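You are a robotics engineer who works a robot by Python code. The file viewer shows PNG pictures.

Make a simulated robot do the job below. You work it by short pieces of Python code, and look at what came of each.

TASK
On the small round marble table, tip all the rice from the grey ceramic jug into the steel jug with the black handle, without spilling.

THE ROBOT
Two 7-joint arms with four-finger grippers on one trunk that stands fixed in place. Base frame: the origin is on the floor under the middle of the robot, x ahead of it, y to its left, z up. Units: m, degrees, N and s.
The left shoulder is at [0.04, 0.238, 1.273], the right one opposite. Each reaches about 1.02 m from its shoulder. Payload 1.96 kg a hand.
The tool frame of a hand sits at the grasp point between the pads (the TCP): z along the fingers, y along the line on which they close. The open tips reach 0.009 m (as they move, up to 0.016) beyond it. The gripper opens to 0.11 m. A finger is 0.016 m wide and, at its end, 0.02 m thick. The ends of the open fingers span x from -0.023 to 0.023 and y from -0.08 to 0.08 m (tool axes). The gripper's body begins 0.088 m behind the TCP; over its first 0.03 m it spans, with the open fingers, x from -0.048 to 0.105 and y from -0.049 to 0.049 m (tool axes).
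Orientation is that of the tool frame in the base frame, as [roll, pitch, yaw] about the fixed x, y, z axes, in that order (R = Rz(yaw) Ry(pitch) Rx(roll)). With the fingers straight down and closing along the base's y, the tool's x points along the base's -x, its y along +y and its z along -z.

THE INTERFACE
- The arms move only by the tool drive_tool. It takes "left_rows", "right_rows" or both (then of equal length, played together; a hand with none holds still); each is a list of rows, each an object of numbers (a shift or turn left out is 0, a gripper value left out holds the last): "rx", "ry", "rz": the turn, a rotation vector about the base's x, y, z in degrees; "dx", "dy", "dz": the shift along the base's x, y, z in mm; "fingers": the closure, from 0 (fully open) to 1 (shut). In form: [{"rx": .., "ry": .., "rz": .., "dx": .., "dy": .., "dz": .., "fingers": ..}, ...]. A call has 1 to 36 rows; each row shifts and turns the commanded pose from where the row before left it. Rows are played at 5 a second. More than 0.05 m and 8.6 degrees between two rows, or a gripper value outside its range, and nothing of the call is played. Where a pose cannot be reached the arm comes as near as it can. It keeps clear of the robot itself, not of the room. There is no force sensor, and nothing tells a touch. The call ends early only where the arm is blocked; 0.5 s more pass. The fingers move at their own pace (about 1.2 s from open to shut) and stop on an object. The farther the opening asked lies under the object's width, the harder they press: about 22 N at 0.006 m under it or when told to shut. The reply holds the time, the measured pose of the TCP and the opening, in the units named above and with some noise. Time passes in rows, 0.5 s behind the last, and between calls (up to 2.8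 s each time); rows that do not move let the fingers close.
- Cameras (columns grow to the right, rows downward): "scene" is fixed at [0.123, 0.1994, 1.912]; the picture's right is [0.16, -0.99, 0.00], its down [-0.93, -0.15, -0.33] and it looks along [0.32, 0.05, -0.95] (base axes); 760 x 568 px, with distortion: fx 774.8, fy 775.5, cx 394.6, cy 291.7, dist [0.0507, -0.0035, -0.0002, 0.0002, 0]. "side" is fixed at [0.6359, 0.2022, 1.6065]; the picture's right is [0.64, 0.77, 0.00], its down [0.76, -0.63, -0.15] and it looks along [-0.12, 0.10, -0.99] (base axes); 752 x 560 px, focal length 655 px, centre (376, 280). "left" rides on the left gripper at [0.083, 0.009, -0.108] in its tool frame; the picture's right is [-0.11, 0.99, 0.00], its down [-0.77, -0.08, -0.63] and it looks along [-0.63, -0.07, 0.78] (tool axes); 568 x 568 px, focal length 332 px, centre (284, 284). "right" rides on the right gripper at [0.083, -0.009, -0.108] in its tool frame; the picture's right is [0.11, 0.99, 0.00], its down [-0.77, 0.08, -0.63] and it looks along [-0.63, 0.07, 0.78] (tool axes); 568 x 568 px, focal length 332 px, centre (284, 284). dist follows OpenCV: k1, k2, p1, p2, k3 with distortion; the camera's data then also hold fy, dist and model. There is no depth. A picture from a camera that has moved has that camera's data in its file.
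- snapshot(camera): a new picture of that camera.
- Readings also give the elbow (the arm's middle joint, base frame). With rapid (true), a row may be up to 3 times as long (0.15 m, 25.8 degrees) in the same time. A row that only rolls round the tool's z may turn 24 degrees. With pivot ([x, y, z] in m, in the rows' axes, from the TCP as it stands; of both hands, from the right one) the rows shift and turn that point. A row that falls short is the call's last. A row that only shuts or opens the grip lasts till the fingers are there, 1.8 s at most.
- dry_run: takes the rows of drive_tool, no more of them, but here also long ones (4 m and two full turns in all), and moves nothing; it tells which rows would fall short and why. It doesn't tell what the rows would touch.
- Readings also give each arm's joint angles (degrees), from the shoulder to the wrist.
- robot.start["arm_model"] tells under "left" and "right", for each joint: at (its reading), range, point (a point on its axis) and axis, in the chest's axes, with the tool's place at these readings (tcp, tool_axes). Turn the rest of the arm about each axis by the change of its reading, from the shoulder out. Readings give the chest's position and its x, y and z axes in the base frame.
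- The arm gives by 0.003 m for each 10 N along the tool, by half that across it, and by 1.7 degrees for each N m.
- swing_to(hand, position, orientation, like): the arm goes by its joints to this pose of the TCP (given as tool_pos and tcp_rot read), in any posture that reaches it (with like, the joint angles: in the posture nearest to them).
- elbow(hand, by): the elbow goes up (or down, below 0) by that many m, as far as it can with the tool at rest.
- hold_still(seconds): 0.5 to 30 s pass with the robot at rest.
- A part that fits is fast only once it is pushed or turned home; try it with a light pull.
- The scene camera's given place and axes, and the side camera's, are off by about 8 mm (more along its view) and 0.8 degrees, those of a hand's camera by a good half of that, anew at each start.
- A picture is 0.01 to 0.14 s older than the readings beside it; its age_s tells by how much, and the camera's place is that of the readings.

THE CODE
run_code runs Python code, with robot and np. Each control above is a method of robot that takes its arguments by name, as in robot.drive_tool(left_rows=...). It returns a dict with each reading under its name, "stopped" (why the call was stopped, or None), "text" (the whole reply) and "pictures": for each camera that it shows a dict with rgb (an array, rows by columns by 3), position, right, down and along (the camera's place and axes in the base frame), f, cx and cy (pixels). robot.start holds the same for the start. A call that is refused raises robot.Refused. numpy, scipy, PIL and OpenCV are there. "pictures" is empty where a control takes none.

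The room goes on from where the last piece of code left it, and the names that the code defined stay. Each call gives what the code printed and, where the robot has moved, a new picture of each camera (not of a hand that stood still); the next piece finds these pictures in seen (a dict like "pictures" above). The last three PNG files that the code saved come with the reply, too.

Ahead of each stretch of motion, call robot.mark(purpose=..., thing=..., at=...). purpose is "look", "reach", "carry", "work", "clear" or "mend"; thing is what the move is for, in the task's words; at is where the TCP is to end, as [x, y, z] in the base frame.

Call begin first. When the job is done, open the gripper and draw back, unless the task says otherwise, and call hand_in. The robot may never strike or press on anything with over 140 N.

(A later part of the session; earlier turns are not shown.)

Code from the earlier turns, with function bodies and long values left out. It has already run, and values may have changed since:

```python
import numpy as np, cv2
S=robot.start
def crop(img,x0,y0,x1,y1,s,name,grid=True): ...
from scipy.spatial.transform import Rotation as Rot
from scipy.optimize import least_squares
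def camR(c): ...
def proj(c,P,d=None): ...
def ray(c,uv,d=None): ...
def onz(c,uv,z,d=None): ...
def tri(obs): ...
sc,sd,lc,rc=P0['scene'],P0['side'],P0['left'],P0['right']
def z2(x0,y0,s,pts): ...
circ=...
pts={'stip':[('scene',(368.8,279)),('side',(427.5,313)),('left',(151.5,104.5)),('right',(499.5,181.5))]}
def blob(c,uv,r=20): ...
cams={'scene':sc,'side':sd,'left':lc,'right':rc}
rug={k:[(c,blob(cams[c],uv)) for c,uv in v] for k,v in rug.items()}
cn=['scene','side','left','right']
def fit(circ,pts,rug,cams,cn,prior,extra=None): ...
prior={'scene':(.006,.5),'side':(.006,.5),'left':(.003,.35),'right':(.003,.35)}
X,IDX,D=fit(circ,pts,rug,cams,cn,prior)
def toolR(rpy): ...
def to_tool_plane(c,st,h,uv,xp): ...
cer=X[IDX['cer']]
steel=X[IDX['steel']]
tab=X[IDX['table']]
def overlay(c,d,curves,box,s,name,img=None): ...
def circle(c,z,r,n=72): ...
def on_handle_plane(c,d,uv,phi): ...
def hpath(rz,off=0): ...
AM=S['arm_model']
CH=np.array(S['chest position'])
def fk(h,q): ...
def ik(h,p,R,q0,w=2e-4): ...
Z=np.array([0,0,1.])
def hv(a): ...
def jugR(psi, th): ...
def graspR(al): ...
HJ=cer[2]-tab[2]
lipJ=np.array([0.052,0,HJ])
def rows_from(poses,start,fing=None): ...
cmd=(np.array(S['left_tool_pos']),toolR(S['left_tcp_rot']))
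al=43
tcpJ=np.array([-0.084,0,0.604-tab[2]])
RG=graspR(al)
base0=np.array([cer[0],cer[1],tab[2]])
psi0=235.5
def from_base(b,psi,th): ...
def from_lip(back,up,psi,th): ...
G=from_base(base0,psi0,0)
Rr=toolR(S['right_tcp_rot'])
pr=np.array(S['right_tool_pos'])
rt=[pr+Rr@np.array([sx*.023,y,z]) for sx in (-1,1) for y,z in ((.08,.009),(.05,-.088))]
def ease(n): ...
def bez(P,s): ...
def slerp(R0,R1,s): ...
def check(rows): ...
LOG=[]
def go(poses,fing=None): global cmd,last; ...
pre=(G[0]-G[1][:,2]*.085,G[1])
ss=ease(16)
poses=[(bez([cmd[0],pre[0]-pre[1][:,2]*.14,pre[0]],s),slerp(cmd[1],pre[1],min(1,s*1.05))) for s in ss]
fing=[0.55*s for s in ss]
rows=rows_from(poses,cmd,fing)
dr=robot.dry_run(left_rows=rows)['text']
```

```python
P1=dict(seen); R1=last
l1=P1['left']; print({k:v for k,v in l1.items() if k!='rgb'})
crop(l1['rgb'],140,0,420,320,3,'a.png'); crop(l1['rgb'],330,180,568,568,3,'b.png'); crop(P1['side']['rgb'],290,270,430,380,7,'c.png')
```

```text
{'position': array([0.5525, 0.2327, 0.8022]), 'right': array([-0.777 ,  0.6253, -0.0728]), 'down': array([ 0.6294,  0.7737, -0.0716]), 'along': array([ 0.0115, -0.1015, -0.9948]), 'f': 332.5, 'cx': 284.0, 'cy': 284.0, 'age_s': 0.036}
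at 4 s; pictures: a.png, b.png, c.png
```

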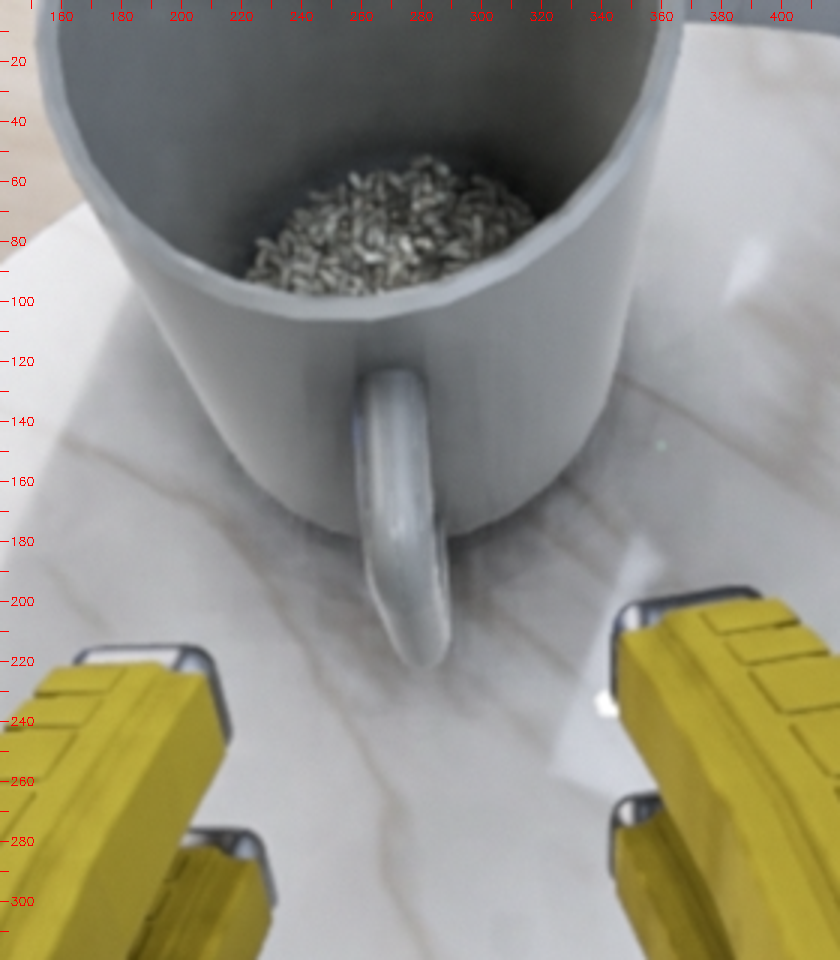

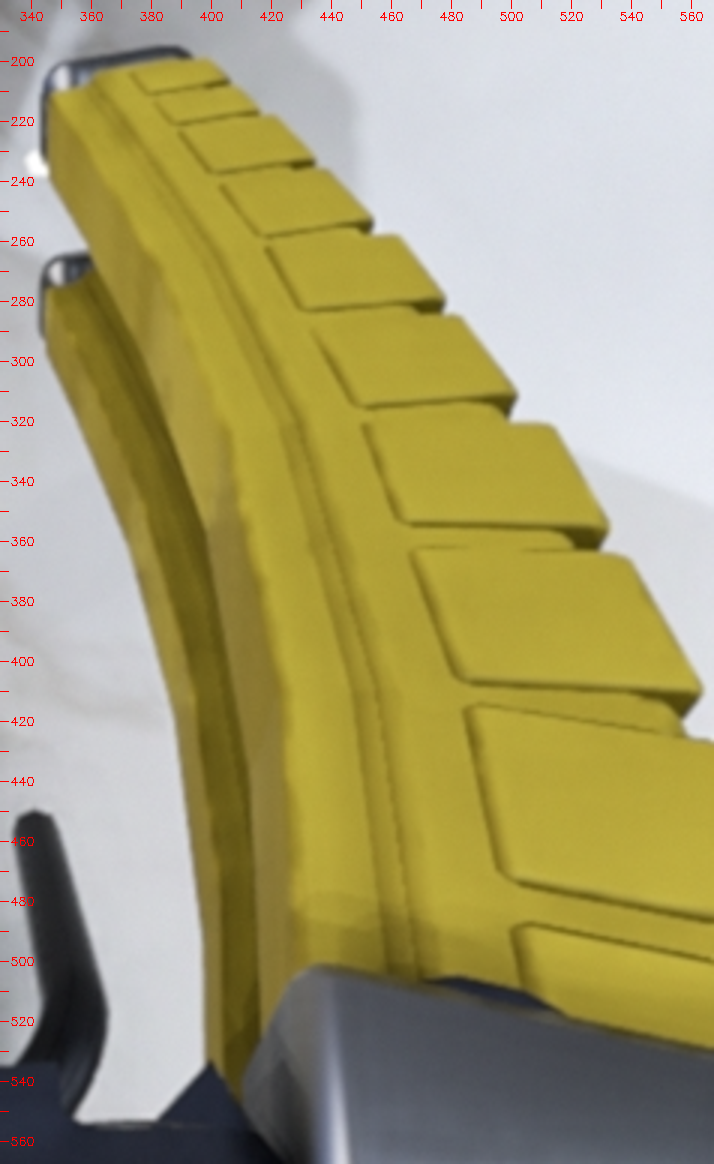

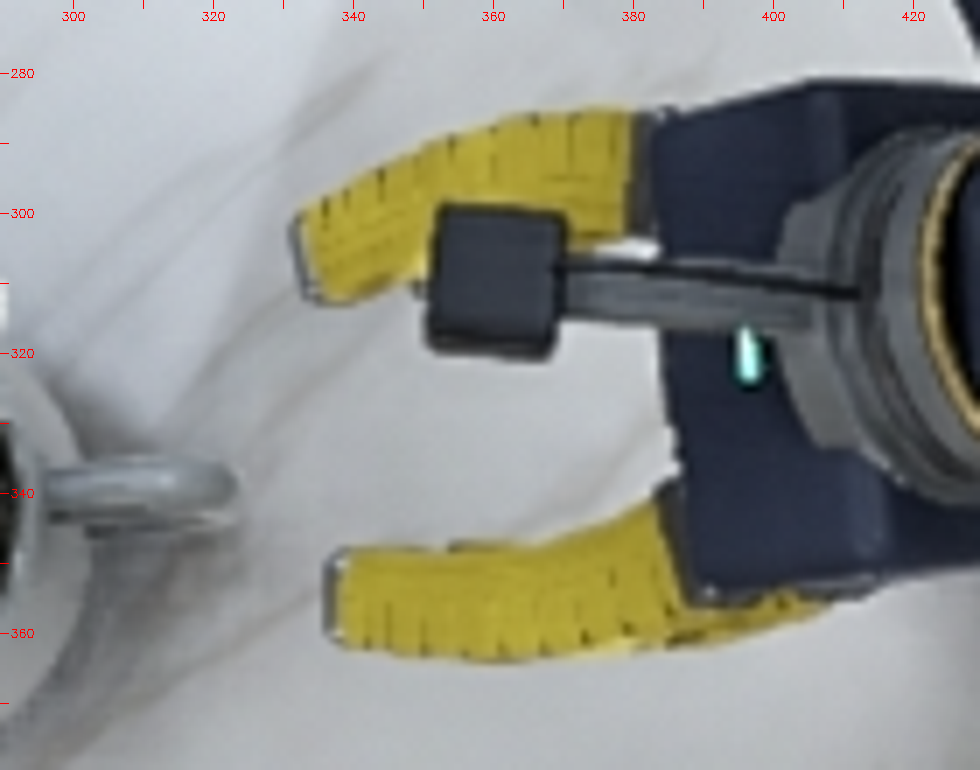

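```python
for nm,uv,xp in [('R near inner',z2(330,180,3,[(48,92),(100,172),(160,262),(230,430),(283,690),(300,950)]),.023),
              ('R near inner low edge',z2(330,180,3,[(48,175),(130,330),(205,520),(245,750),(260,1000)]),.007),
              ('R far',z2(330,180,3,[(47,290),(95,385),(150,520),(195,720),(222,1000)]),-.007),
              ('R far low',z2(330,180,3,[(45,345),(125,530),(175,720),(203,950)]),-.023),
              ('R cap',z2(330,180,3,[(52,65),(185,47)]),.023),
              ('L near',z2(140,0,3,[(205,675),(205,648),(80,650)]),.023),('L near low',z2(140,0,3,[(228,745)]),.007),('L far',z2(140,0,3,[(257,862),(255,832)]),-.007),('L far low',z2(140,0,3,[(272,910)]),-.023)]:
    print(nm,np.round(to_tool_plane(l1,R1,'left',uv,xp)[:,1:],4).tolist())
# left camera correction expressed in tool frame
def dcam(st,h,dt):
    R=toolR(st[h+'_tcp_rot']); return np.r_[R@dt[:3],R@dt[3:]]
R0=toolR(S['left_tcp_rot']); DL=np.r_[R0.T@D['left'][:3],R0.T@D['left'][3:]]
H=[(.054,.622),(.078,.622),(.085,.619),(.088,.612),(.088,.569),(.085,.562),(.078,.559),(.054,.559)]
cur=[(circle(cer,cer[2],cer[3]),(255,0,0)),(circle(cer,tab[2]+.003,.051),(0,255,0)),(hpath(H),(255,0,255)),(hpath(H,.006),(0,255,255)),(hpath(H,-.006),(0,255,255)),(circle(steel,tab[2],.045),(255,0,0)),(circle(tab,tab[2],tab[3],200),(255,0,0))]
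overlay(l1,dcam(R1,'left',DL),cur,(140,0,420,240),4,'a.png');overlay(l1,dcam(R1,'left',DL),cur,(0,0,568,568),2,'b.png');crop(l1['rgb'],170,430,400,568,4,'c.png')
```

```text
R near inner [[0.0262, 0.0073], [0.0292, -0.0129], [0.0318, -0.0303], [0.0322, -0.0531], [0.0292, -0.0755], [0.0255, -0.0899]]
R near inner low edge [[0.0272, 0.0132], [0.0317, -0.0217], [0.0329, -0.0493], [0.0302, -0.0712], [0.0265, -0.0875]]
R far [[0.026, 0.0046], [0.0293, -0.0157], [0.0314, -0.0378], [0.0304, -0.0612], [0.0268, -0.0834]]
R far low [[0.0267, 0.0108], [0.0319, -0.0265], [0.0321, -0.0525], [0.0293, -0.0748]]
R cap [[0.0278, 0.0148], [0.0456, 0.0163]]
L near [[-0.0274, 0.0063], [-0.0288, 0.0141], [-0.0473, 0.0172]]
L near low [[-0.0295, 0.0145]]
L far [[-0.0268, 0.004], [-0.0282, 0.0114]]
L far low [[-0.0288, 0.0113]]
at 4 s; pictures: a.png, b.png, c.png
```

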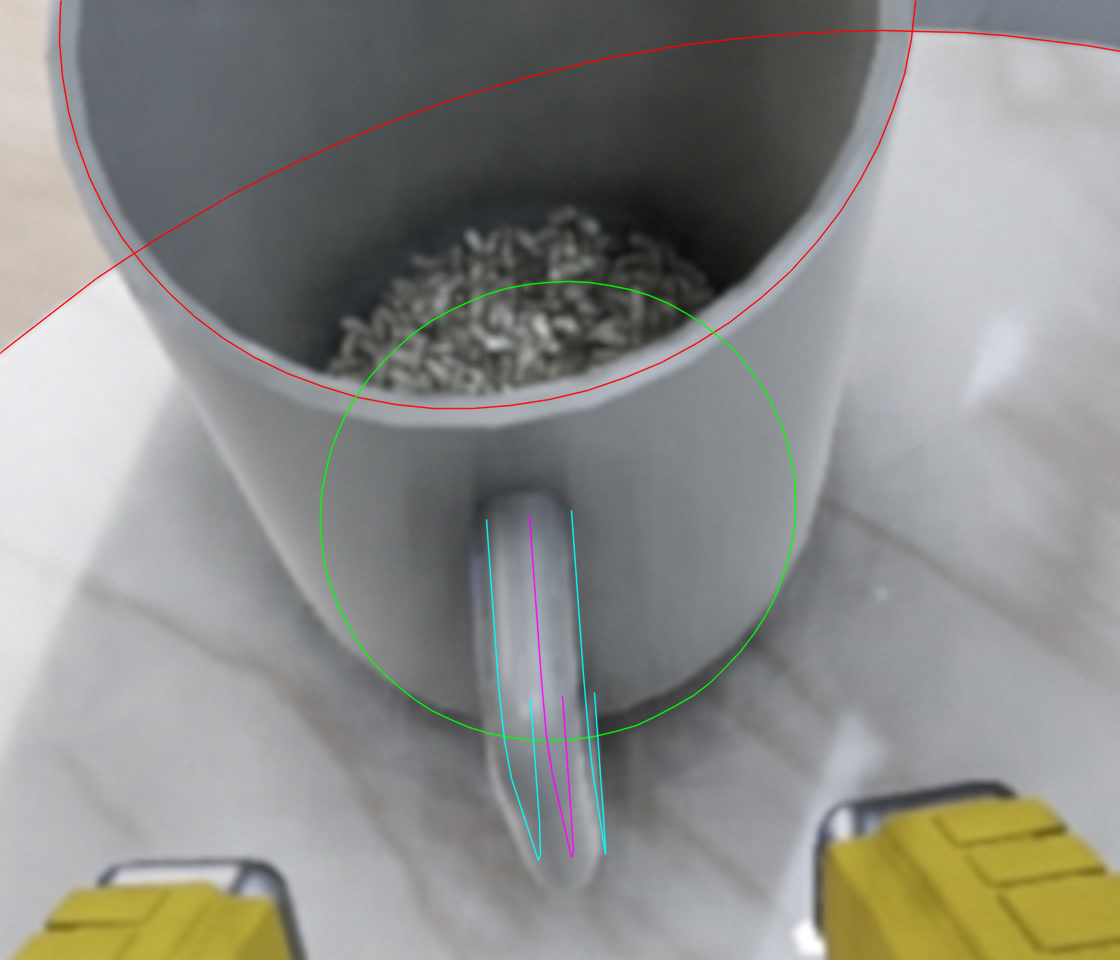

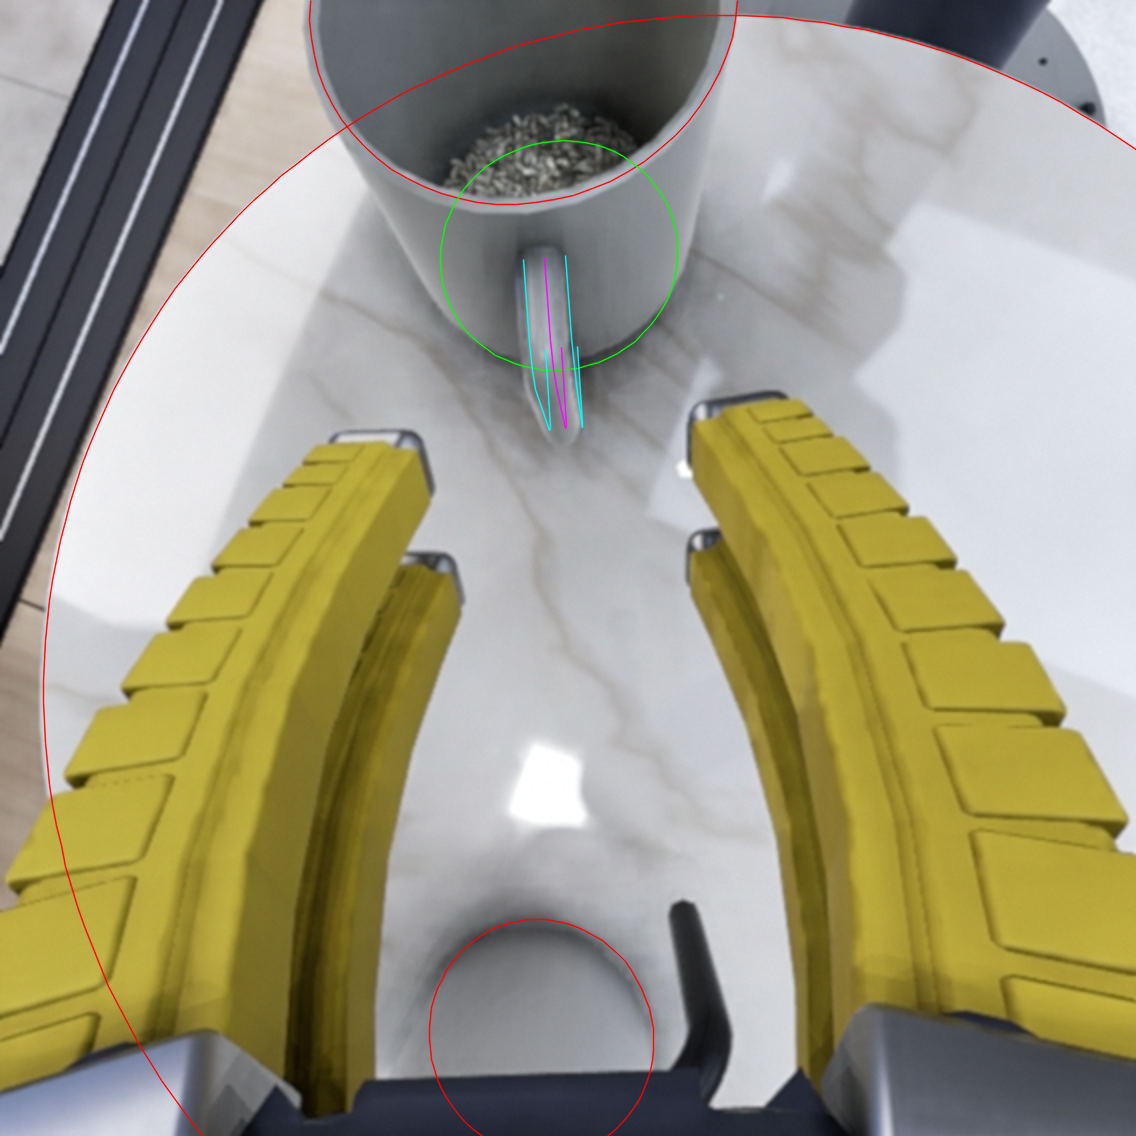

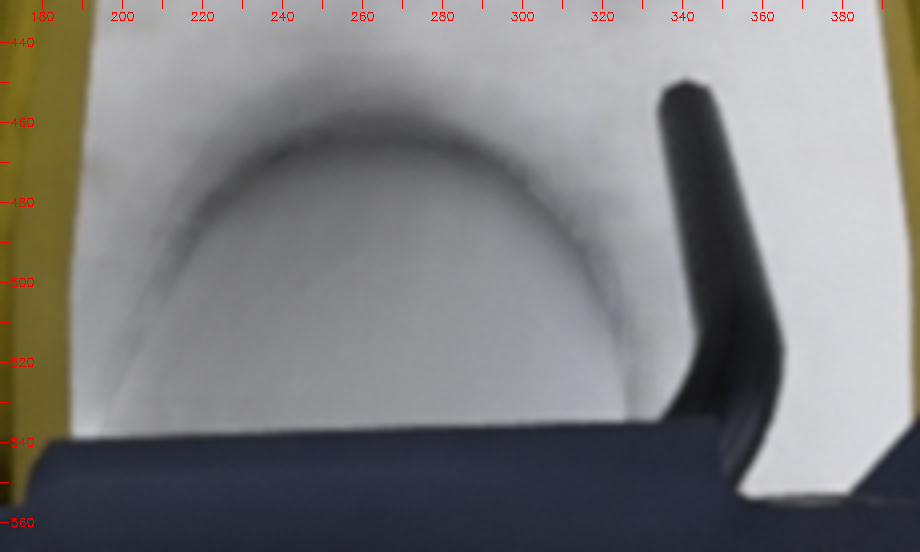

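```python
cams['l1']=l1; cn2=cn+['l1']; prior['l1']=(.003,.35)
circ2={k:list(v) for k,v in circ.items()}
circ2['crim'].append(('l1',z2(140,0,4,[(49,30),(55,120),(90,215),(150,300),(225,370),(310,408),(400,426),(500,426),(600,405),(695,360),(775,305),(845,230),(893,140),(916,40)])))
circ2['table'].append(('l1',z2(0,0,2,[(760,16),(900,36),(1040,85),(1130,142),(320,146),(200,246),(100,400),(50,570),(41,720)])))
circ2['sbase'].append(('l1',z2(170,430,4,[(185,250),(230,185),(300,148),(380,138),(460,152),(530,195),(590,265),(620,340)])))
pts2={'stip':pts['stip']+[('l1',(341,455))]}
RT1=toolR(R1['left_tcp_rot'])
# handle centre-line observations
hobs=[('right',z2(370,0,6,[(655,305),(662,380),(665,440),(640,465),(590,450),(545,425),(525,380),(518,325)])),
      ('scene',z2(430,300,8,[(260,250),(210,200),(172,172),(190,290),(220,320)])),
      ('l1',z2(140,0,4,[(523,520),(527,600),(531,700),(545,790),(566,855)])),
      ('side',z2(210,290,8,[(740,400),(800,394),(870,391)]))]
def extra(x,idx,D):
    a=np.r_[R0.T@D['left'][:3],R0.T@D['left'][3:]]; b=np.r_[RT1.T@D['l1'][:3],RT1.T@D['l1'][3:]]
    return list((a-b)[:3]/0.0005)+list((a-b)[3:]/np.radians(0.1))+[(b[1]+b[3]*-0.115+b[5]*-0.065-0.0006)/0.001]
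X2,IDX2,D2=fit(circ2,pts2,rug,cams,cn2,prior,extra)
cer=X2[IDX2['cer']];steel=X2[IDX2['steel']];tab=X2[IDX2['table']];D=D2
def hmodel(v):
    ph,rb,zt,zb,off=v; e=hv(ph); n=hv(ph+90); rc_=0.011
    a=np.linspace(0,np.pi/2,12)
    rz=np.r_[np.c_[np.linspace(.05,rb-rc_,30),np.full(30,zt)],np.c_[rb-rc_+rc_*np.sin(a),zt-rc_+rc_*np.cos(a)],np.c_[np.full(40,rb),np.linspace(zt-rc_,zb+rc_,40)],np.c_[rb-rc_+rc_*np.cos(a),zb+rc_-rc_*np.sin(a)],np.c_[np.linspace(rb-rc_,.05,30),np.full(30,zb)]]
    return np.array([cer[0],cer[1],0])+rz[:,:1]*e+rz[:,1:]*Z+off*n
def pl_dist(u,pt):
    a=u[:-1];d=u[1:]-a; L=(d*d).sum(1)+1e-12; t=np.clip(((pt-a)*d).sum(1)/L,0,1); return np.linalg.norm(a+t[:,None]*d-pt,axis=1).min()
def hres(v):
    M=hmodel(v); r=[]
    for c,uv in hobs:
        u=proj(cams[c],M if c not in('side',) else M[:45],D[c]); r+=[pl_dist(u,p) for p in uv]
    return np.r_[r,v[4]/0.0005]
o=least_squares(hres,[55.5,.088,.622,.559,0],x_scale=[1,.001,.001,.001,.001]); HV=o.x; print(np.round(HV,4),np.round(o.fun,1))
cur=[(circle(cer,cer[2],cer[3]),(255,0,0)),(hmodel(HV),(255,0,255)),(hmodel(HV+[0,0,0,0,.0062]),(0,255,255)),(hmodel(HV-[0,0,0,0,.0062]),(0,255,255)),(hmodel(HV+[0,.005,.005,-.005,0]),(0,255,0))]
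overlay(l1,D['l1'],cur,(140,0,420,240),4,'a.png');overlay(rc,D['right'],cur,(420,20,520,100),9,'b.png');overlay(sd,D['side'],cur,(270,310,340,370),10,'c.png');
```

```text
rms 0.6473801536820756 max 2.342704637815304
steel [0.6814 0.3449 0.641  0.0447 0.0458] [0.0012 0.0011 0.0018 0.0002 0.0004]
cer [0.4742 0.0984 0.6445 0.0544] [0.001  0.001  0.0017 0.0002]
table [0.5382 0.2655 0.5252 0.2786] [0.0012 0.001  0.0019 0.0008]
bolt [0.2442 0.0587] [0.0012 0.0063]
rugz [0.0078] [0.0048]
stip [0.5971 0.3296 0.5516] [0.0014 0.0015 0.0033]
scene [ 4.6 -5.7 -1.8] [0.14 0.34 0.84]
side [1.2 1.9 1.1] [-0.47  0.58 -0.05]
left [ 0.4  1.3 -3.7] [ 0.15 -0.17  0.55]
right [ 2.6  1.2 -3.2] [ 0.38 -0.4   0.06]
l1 [-2.  -1.3 -3.2] [0.39 0.2  0.39]
[5.52003e+01 8.96000e-02 6.18800e-01 5.57800e-01 1.00000e-04] [0.2 0.3 0.6 0.  0.3 0.2 0.  0.5 0.3 0.6 0.3 0.8 1.  0.1 0.1 0.7 0.5 0.4
 0.5 0.6 0.3 0.1]
at 4 s; pictures: a.png, b.png, c.png
```

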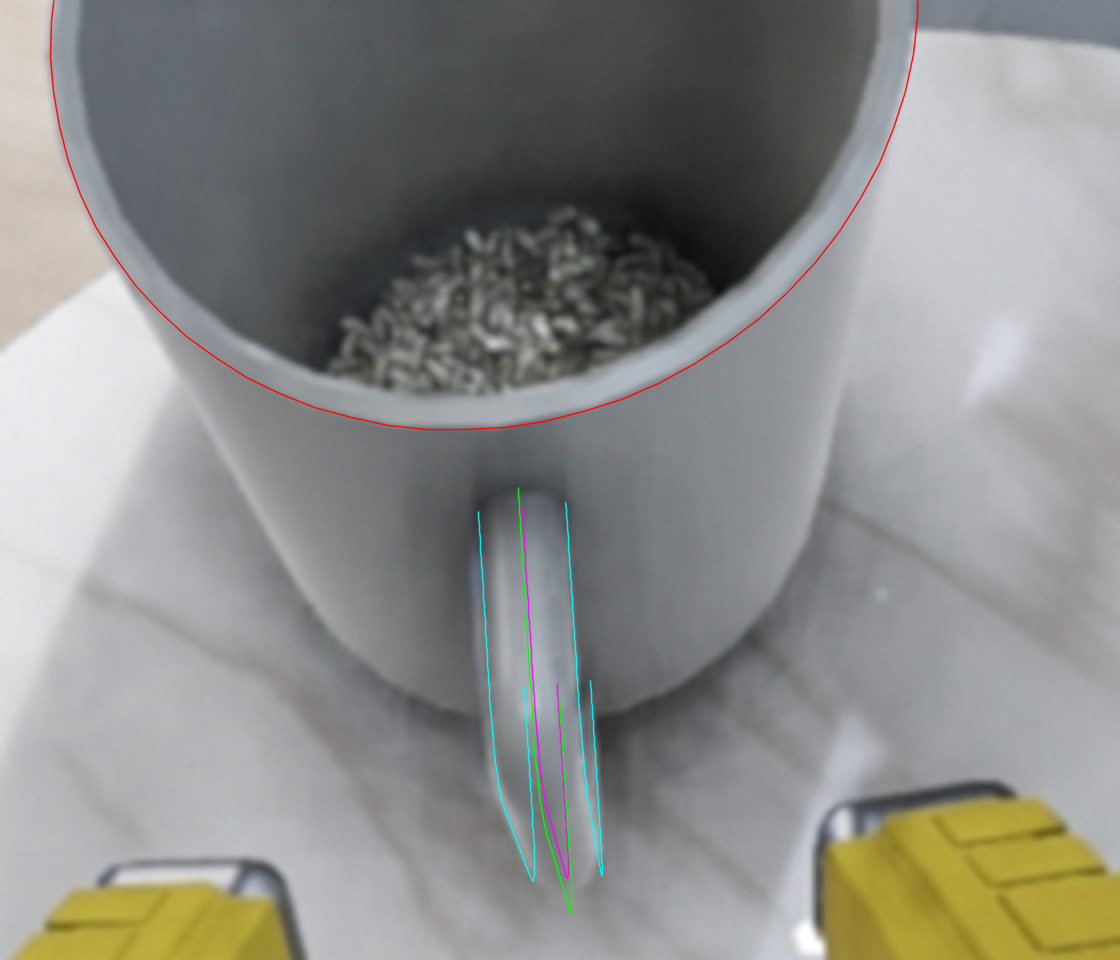

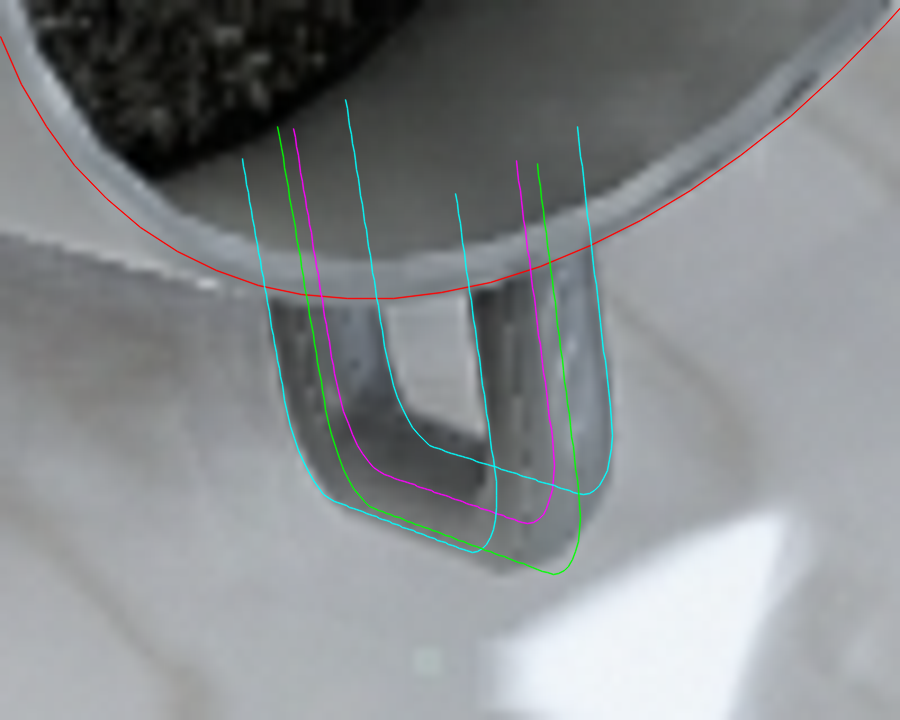

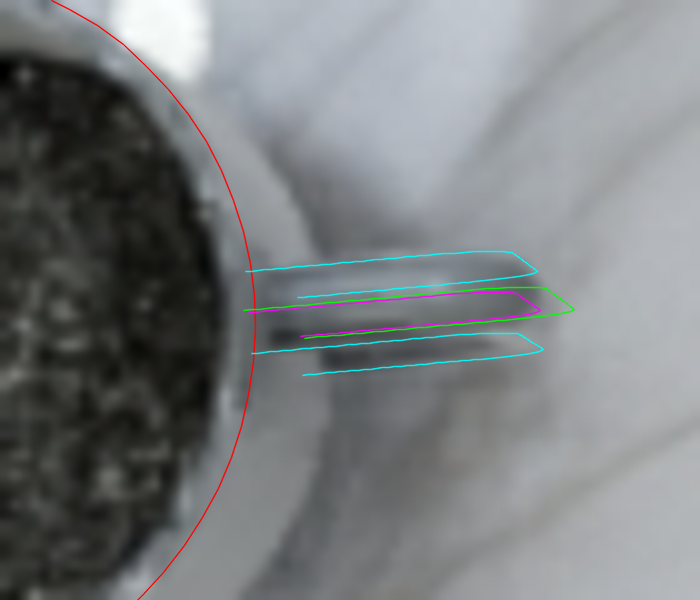

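```python
al=47; RG=graspR(al); psi0=235.2
base0=np.array([cer[0],cer[1],tab[2]]); HJ=cer[2]-tab[2]; lipJ=np.array([0.052,0,HJ])
tcpJ=np.array([-0.0797,0,0.6094-tab[2]])
G=from_base(base0,psi0,0); print(G[0])
bias=np.array([0.0008,-0.0002,0.0007])
ss=ease(8)
poses=[(cmd[0]+(G[0]+bias-cmd[0])*s,slerp(cmd[1],G[1],min(1,1.3*s))) for s in ss]
fing=[0.55+0.15*s for s in ss]
rows=rows_from(poses,cmd,fing); print(check(rows)); dr=robot.dry_run(left_rows=rows)['text']; print(dr)
if 'every row' in dr:
    robot.mark(purpose='reach',thing='grey ceramic jug',at=[float(v) for v in G[0]])
    r=go(poses,fing)
```

```text
[0.51972254 0.16385899 0.6094    ]
(np.float64(15.22921796432822), np.float64(0.957367705723213))
every row is in reach
t 5.6 stopped None pos [0.5193, 0.1645, 0.6119] err mm [-1.2  0.8  1.8] rot err [0.04 0.06 0.33] open 0.0348 q [38.8, 17.2, -51.4, 36.1, 121.1, -102.2, 87.2]
at 6 s; pictures: scene, left, side
```

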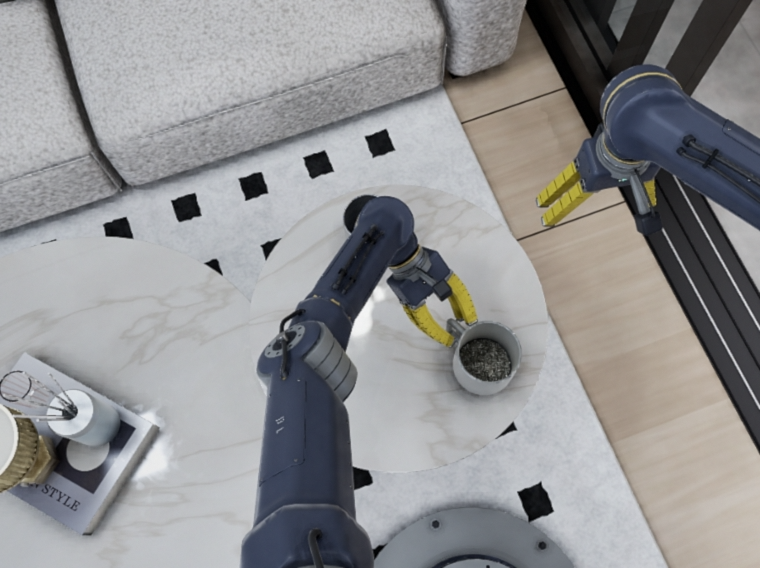

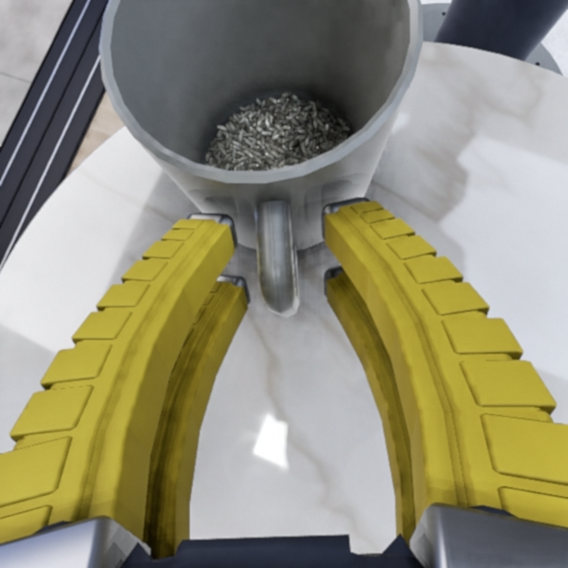

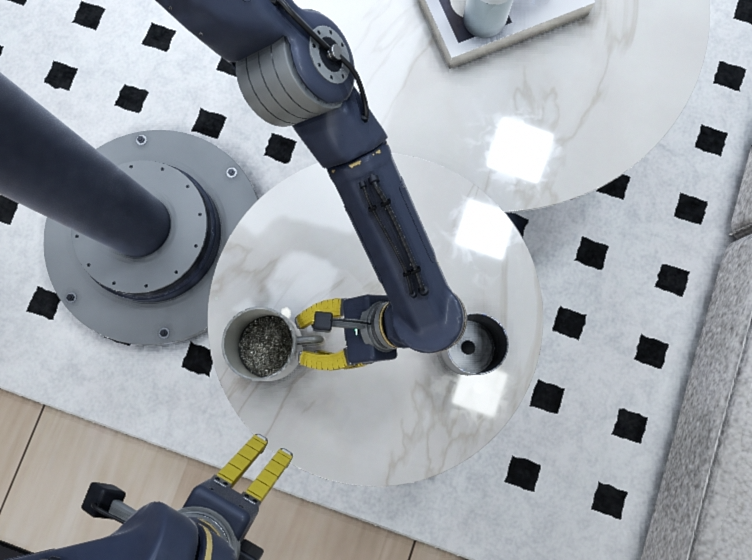

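```python
P2=dict(seen); R2=last; l2=P2['left']
DL=np.r_[RT1.T@D['l1'][:3],RT1.T@D['l1'][3:]]
HV[1]=0.086
Rt=toolR(R2['left_tcp_rot']);pt=np.array(R2['left_tool_pos'])
def tl(P): return pt+np.array(P)@Rt.T
cur=[(circle(cer,cer[2],cer[3]),(255,0,0)),(hmodel(HV),(255,0,255)),(hmodel(HV+[0,0,0,0,.006]),(0,255,255)),(hmodel(HV-[0,0,0,0,.006]),(0,255,255))]
for y in (-.0174,.0174,0):
    cur+=[(tl([[.007,y,.006],[.023,y,.006]]),(0,255,0)),(tl([[-.007,y,.006],[-.023,y,.006]]),(0,255,0))]
overlay(l2,dcam(R2,'left',DL),cur,(180,140,400,340),5,'a.png'); overlay(l2,dcam(R2,'left',DL),cur[:1],(80,0,440,200),3,'b.png')
crop(P2['scene']['rgb'],400,280,500,370,9,'c.png')
M=(hmodel(HV)-pt)@Rt
print(np.round(M[:60:4]*1000,1))
```

```text
[[ 25.5  -0.5  17.2]
 [ 23.2  -0.5  14.7]
 [ 20.8  -0.5  12.1]
 [ 18.5  -0.5   9.6]
 [ 16.1  -0.6   7.1]
 [ 13.8  -0.6   4.6]
 [ 11.4  -0.6   2.1]
 [  9.1  -0.6  -0.5]
 [  6.   -0.6  -3.1]
 [  0.   -0.7  -4.6]
 [ -5.8  -0.7  -2.6]
 [ -8.5  -0.7  -0.3]
 [-11.5  -0.7   2.5]
 [-14.4  -0.7   5.2]
 [-17.3  -0.7   7.9]]
at 6 s; pictures: a.png, b.png, c.png
```

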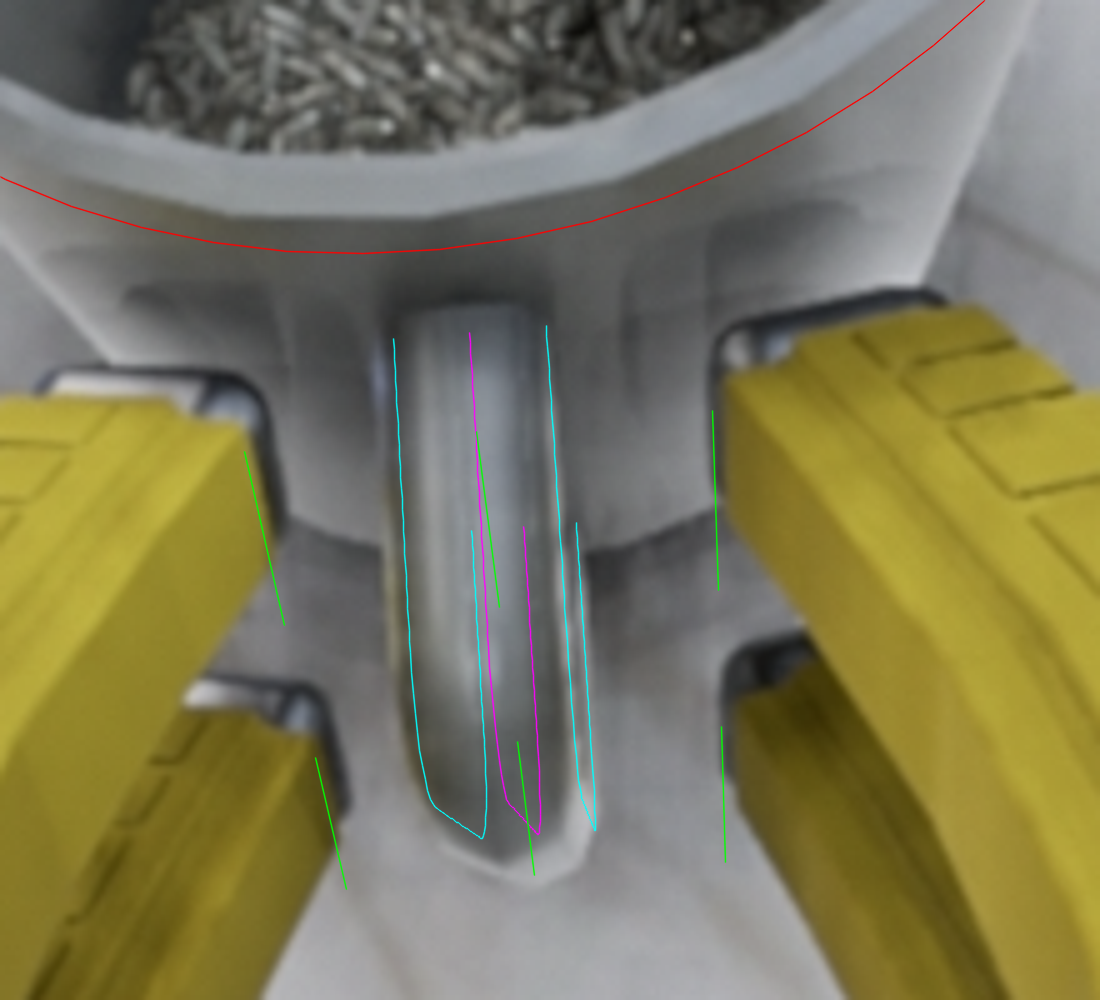

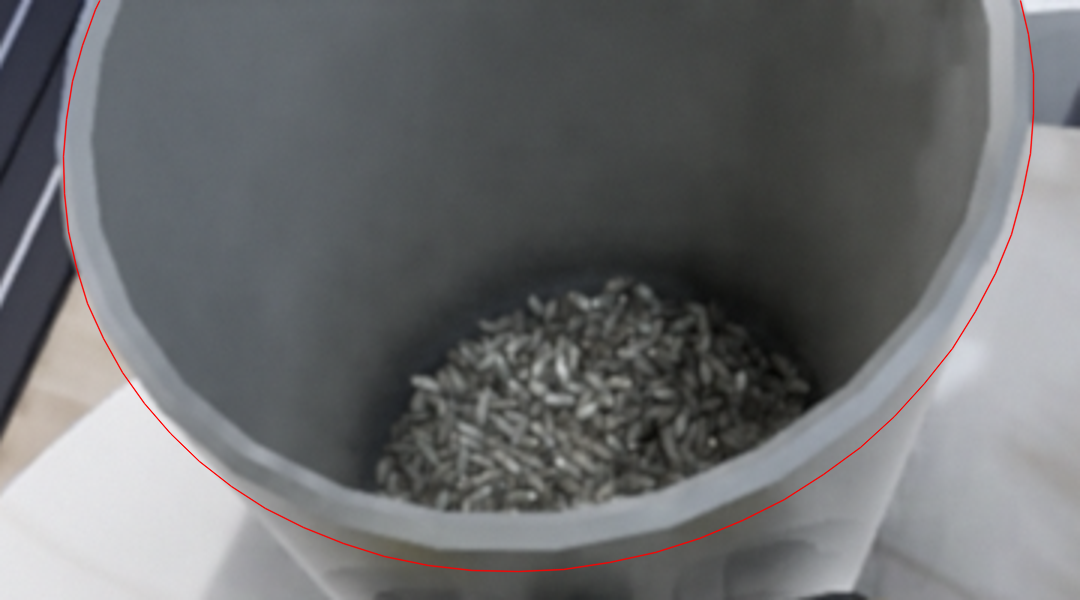

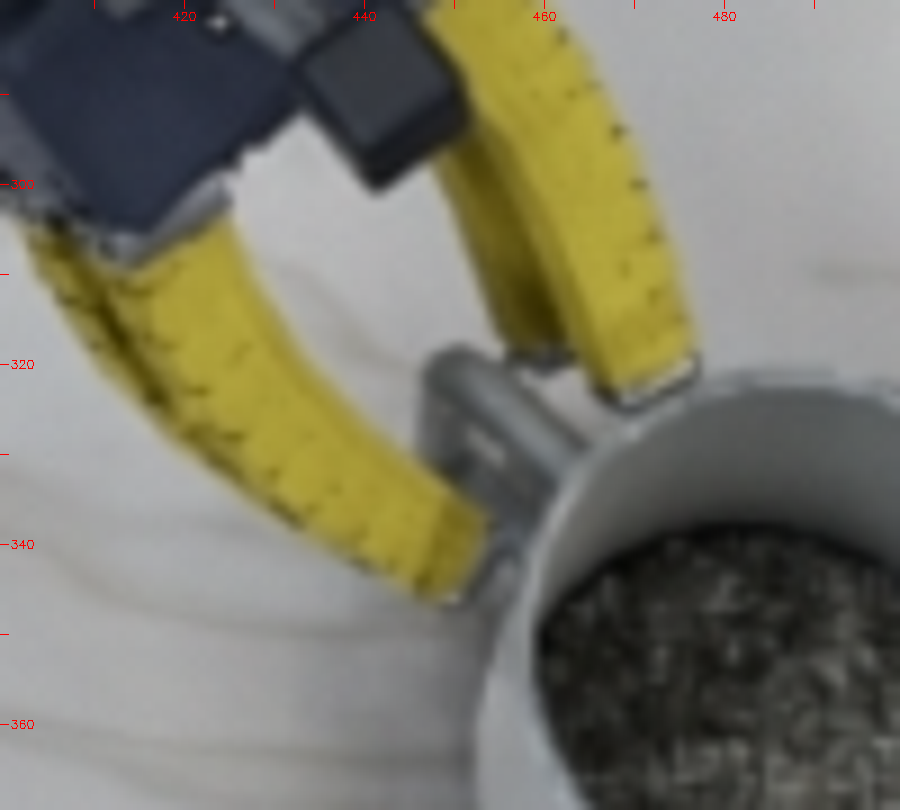

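```python
s=robot.snapshot(camera='left'); print(s['text']); l2=s['pictures']['left']; print(l2['position'],P2['left']['position'],P1['left']['position'],R1['pictures']['left']['position'] if R1['pictures'] else None)
cams['l2']=l2; cn3=cn2+['l2']; prior['l2']=(.003,.35)
circ3={k:list(v) for k,v in circ2.items()}
circ3['crim'].append(('l2',z2(80,0,3,[(70,50),(57,150),(72,260),(125,370),(205,460),(310,522),(435,549),(560,549),(675,526),(790,470),(890,390),(965,290),(1012,185),(1031,80)])))
crop(l2['rgb'],0,0,568,300,2,'a.png')
```

```text
taken
[0.5242 0.1861 0.7459] [0.5242 0.1861 0.7459] [0.5525 0.2327 0.8022] None
at 6 s; pictures: a.png
```

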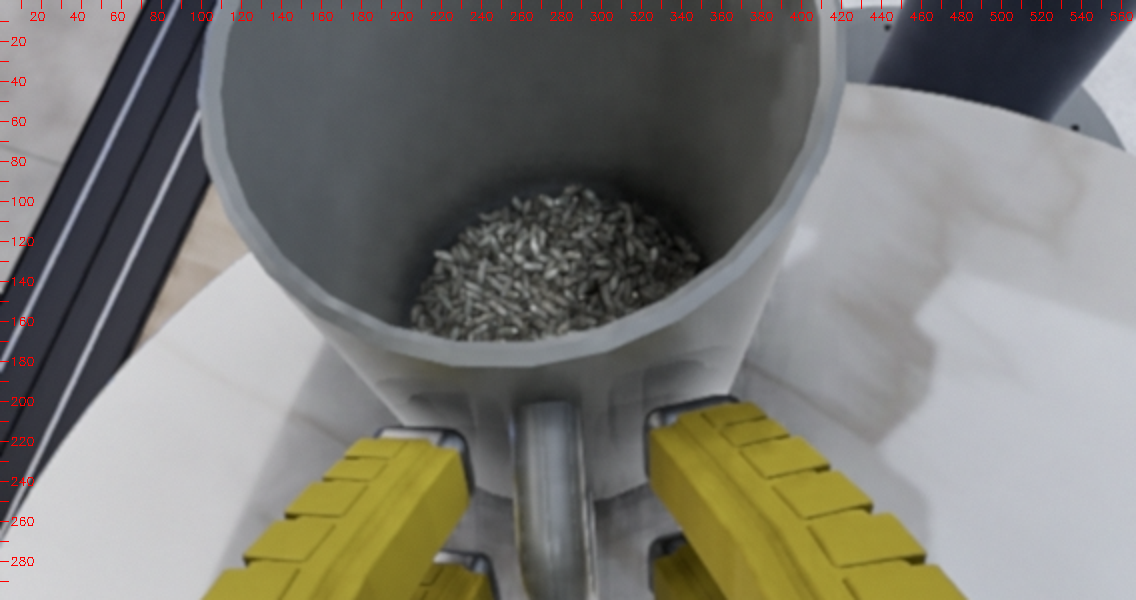

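```python
cT=R0.T@(lc['position']-np.array(S['left_tool_pos'])); cRT=camR(lc)@R0
def tool_from_cam(c):
    U,_,V=np.linalg.svd(camR(c).T@cRT); R=U@V; return c['position']-R@cT,R
pt,Rt=tool_from_cam(l2); print(np.round(cT,4),np.round(pt,4),np.round(Rot.from_matrix(Rt@G[1].T).as_rotvec(degrees=True),2))
p1,RT1=tool_from_cam(l1); print(np.round(p1,4))
def shift(a,b,box):
    x0,y0,x1,y1=box; A=a[y0:y1,x0:x1].astype(np.float32).mean(2);B=b[y0:y1,x0:x1].astype(np.float32).mean(2)
    W=np.eye(2,3,dtype=np.float32); _,W=cv2.findTransformECC(A,B,W,cv2.MOTION_TRANSLATION); return W[:,2]
print('jug shift px',shift(sd['rgb'],P2['side']['rgb'],(218,300,285,385)),shift(sc['rgb'],P2['scene']['rgb'],(470,330,525,400)))
circ3['table'].append(('l2',z2(0,0,2,[(860,84),(950,96),(1050,120),(1130,151),(245,255),(140,350),(60,450),(5,540)])))
def extra(x,idx,D):
    f=lambda R,d:np.r_[R.T@d[:3],R.T@d[3:]]
    a=f(R0,D['left']); b=f(RT1,D['l1']); c=f(Rt,D['l2'])
    return list((a-b)[:3]/0.0005)+list((a-b)[3:]/np.radians(0.1))+list((c-b)[:3]/0.0004)+list((c-b)[3:]/np.radians(0.1))+[(b[1]+b[3]*-0.115+b[5]*-0.065-0.0006)/0.001]
X3,IDX3,D3=fit(circ3,pts2,rug,cams,cn3,prior,extra)
cer=X3[IDX3['cer']];steel=X3[IDX3['steel']];tab=X3[IDX3['table']];D=D3
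DL=np.r_[Rt.T@D['l2'][:3],Rt.T@D['l2'][3:]]; print(DL[:3]*1000,np.degrees(DL[3:]))
hobs.append(('l2',z2(180,140,5,[(463,330),(470,450),(478,600),(490,750),(520,830)])))
o=least_squares(lambda v:np.r_[hres(v),(v[1]-.0865)/.0005],HV,x_scale=[1,.001,.001,.001,.001]); HV=o.x; print(np.round(HV,4))
cur=[(circle(cer,cer[2],cer[3]),(255,0,0)),(hmodel(HV),(255,0,255)),(hmodel(HV+[0,0,0,0,.006]),(0,255,255)),(hmodel(HV-[0,0,0,0,.006]),(0,255,255))]
for y in (-.0174,.0174):
    cur+=[(tl([[.007,y,.006],[.023,y,.006]]),(0,255,0)),(tl([[-.007,y,.006],[-.023,y,.006]]),(0,255,0))]
overlay(l2,D['l2'],cur,(180,140,400,340),5,'a.png');overlay(P2['scene'],D['scene'],cur,(400,280,500,370),9,'b.png');overlay(P2['side'],D['side'],cur,(270,285,370,385),9,'c.png')
print(np.round(((hmodel(HV)-pt)@Rt)[:60:4]*1000,1))
```

```text
[ 0.0836  0.0093 -0.1089] [0.5191 0.1622 0.6105] [-0.02 -0.05  0.27]
[0.5524 0.216  0.6656]
jug shift px [ 0.03102922 -0.0488165 ] [-0.00517298  0.00888407]
rms 0.712428382293155 max 2.975664031474383
steel [0.6815 0.3446 0.641  0.0447 0.0457] [0.0012 0.0011 0.0017 0.0002 0.0004]
cer [0.4741 0.0981 0.6447 0.0545] [0.001  0.0009 0.0016 0.0002]
table [0.5382 0.2653 0.5251 0.2788] [0.0012 0.001  0.0018 0.0008]
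bolt [0.2439 0.0609] [0.0012 0.0062]
rugz [0.0081] [0.0048]
stip [0.5971 0.3294 0.5517] [0.0014 0.0015 0.0032]
scene [ 4.5 -5.5 -1.1] [0.13 0.35 0.81]
side [1.8 2.  1.7] [-0.49  0.61 -0.08]
left [ 0.6  1.9 -3. ] [ 0.1  -0.14  0.48]
right [ 2.6  1.  -3. ] [ 0.35 -0.39  0.04]
l1 [-2.1 -0.5 -2.9] [0.18 0.18 0.38]
l2 [-1.8  0.7 -3.3] [0.14 0.11 0.25]
[-2.04901757  1.89996735  2.57325474] [ 0.06719378 -0.0513836  -0.28709711]
[5.48666e+01 8.77000e-02 6.18900e-01 5.57200e-01 4.00000e-04]
[[ 25.5   0.6  14.9]
 [ 23.    0.6  12.2]
 [ 20.5   0.5   9.5]
 [ 18.    0.5   6.8]
 [ 15.5   0.5   4.1]
 [ 12.9   0.4   1.5]
 [ 10.4   0.4  -1.2]
 [  7.9   0.3  -3.9]
 [  4.8   0.3  -6.6]
 [ -1.2   0.3  -8.1]
 [ -7.    0.2  -6.1]
 [ -9.8   0.2  -3.8]
 [-12.7   0.2  -1. ]
 [-15.7   0.2   1.8]
 [-18.7   0.2   4.6]]
at 6 s; pictures: a.png, b.png, c.png
```

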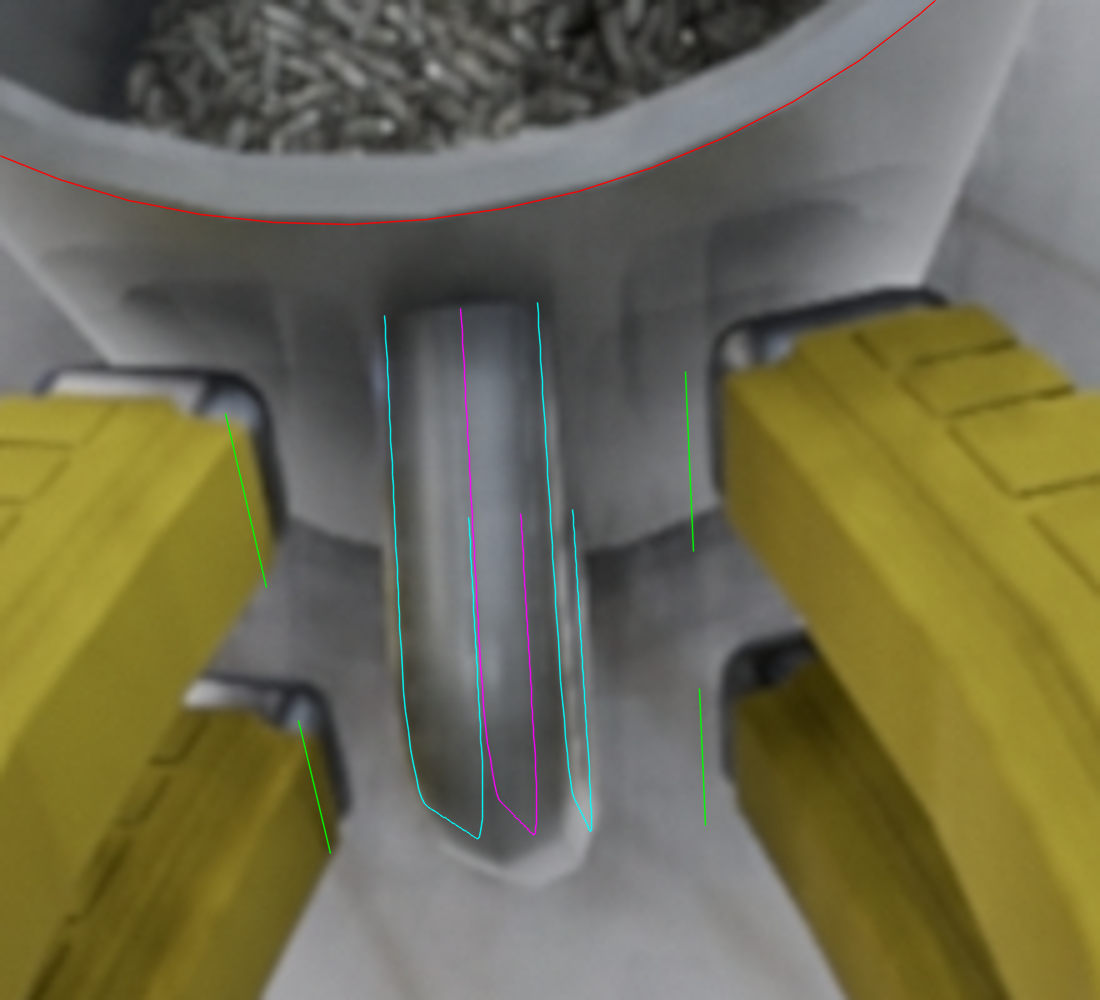

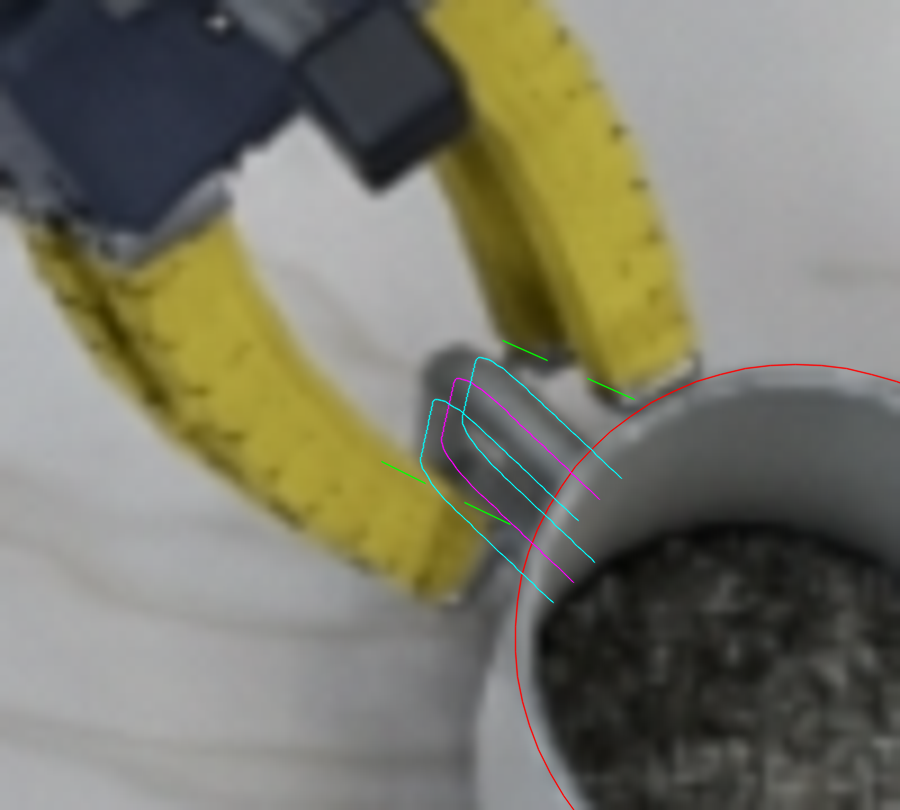

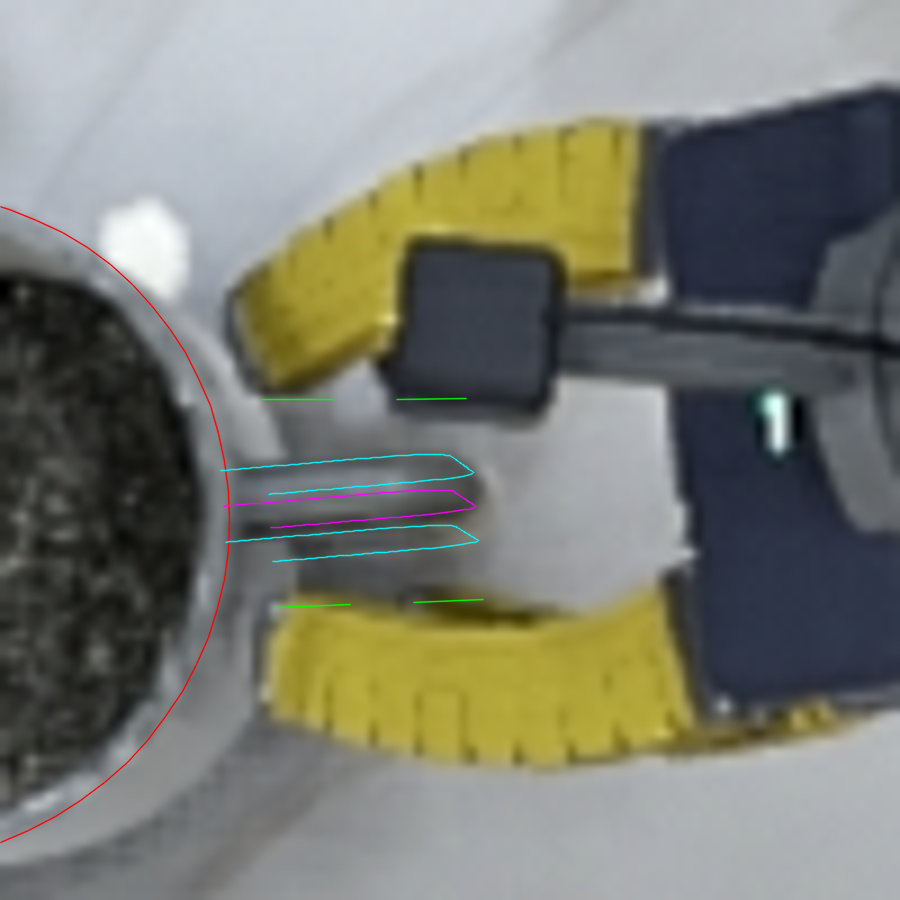

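```python
robot.mark(purpose='reach',thing='grey ceramic jug',at=[float(v) for v in G[0]])
r=go([cmd,cmd],[1.0,1.0])
```

```text
t 6.8 stopped None pos [0.5196, 0.1648, 0.6122] err mm [-0.9  1.1  2.1] rot err [0.08 0.11 0.25] open 0.0117 q [38.8, 17.2, -51.4, 36.1, 121.1, -102.3, 87.2]
at 7 s; pictures: scene, left, side
```

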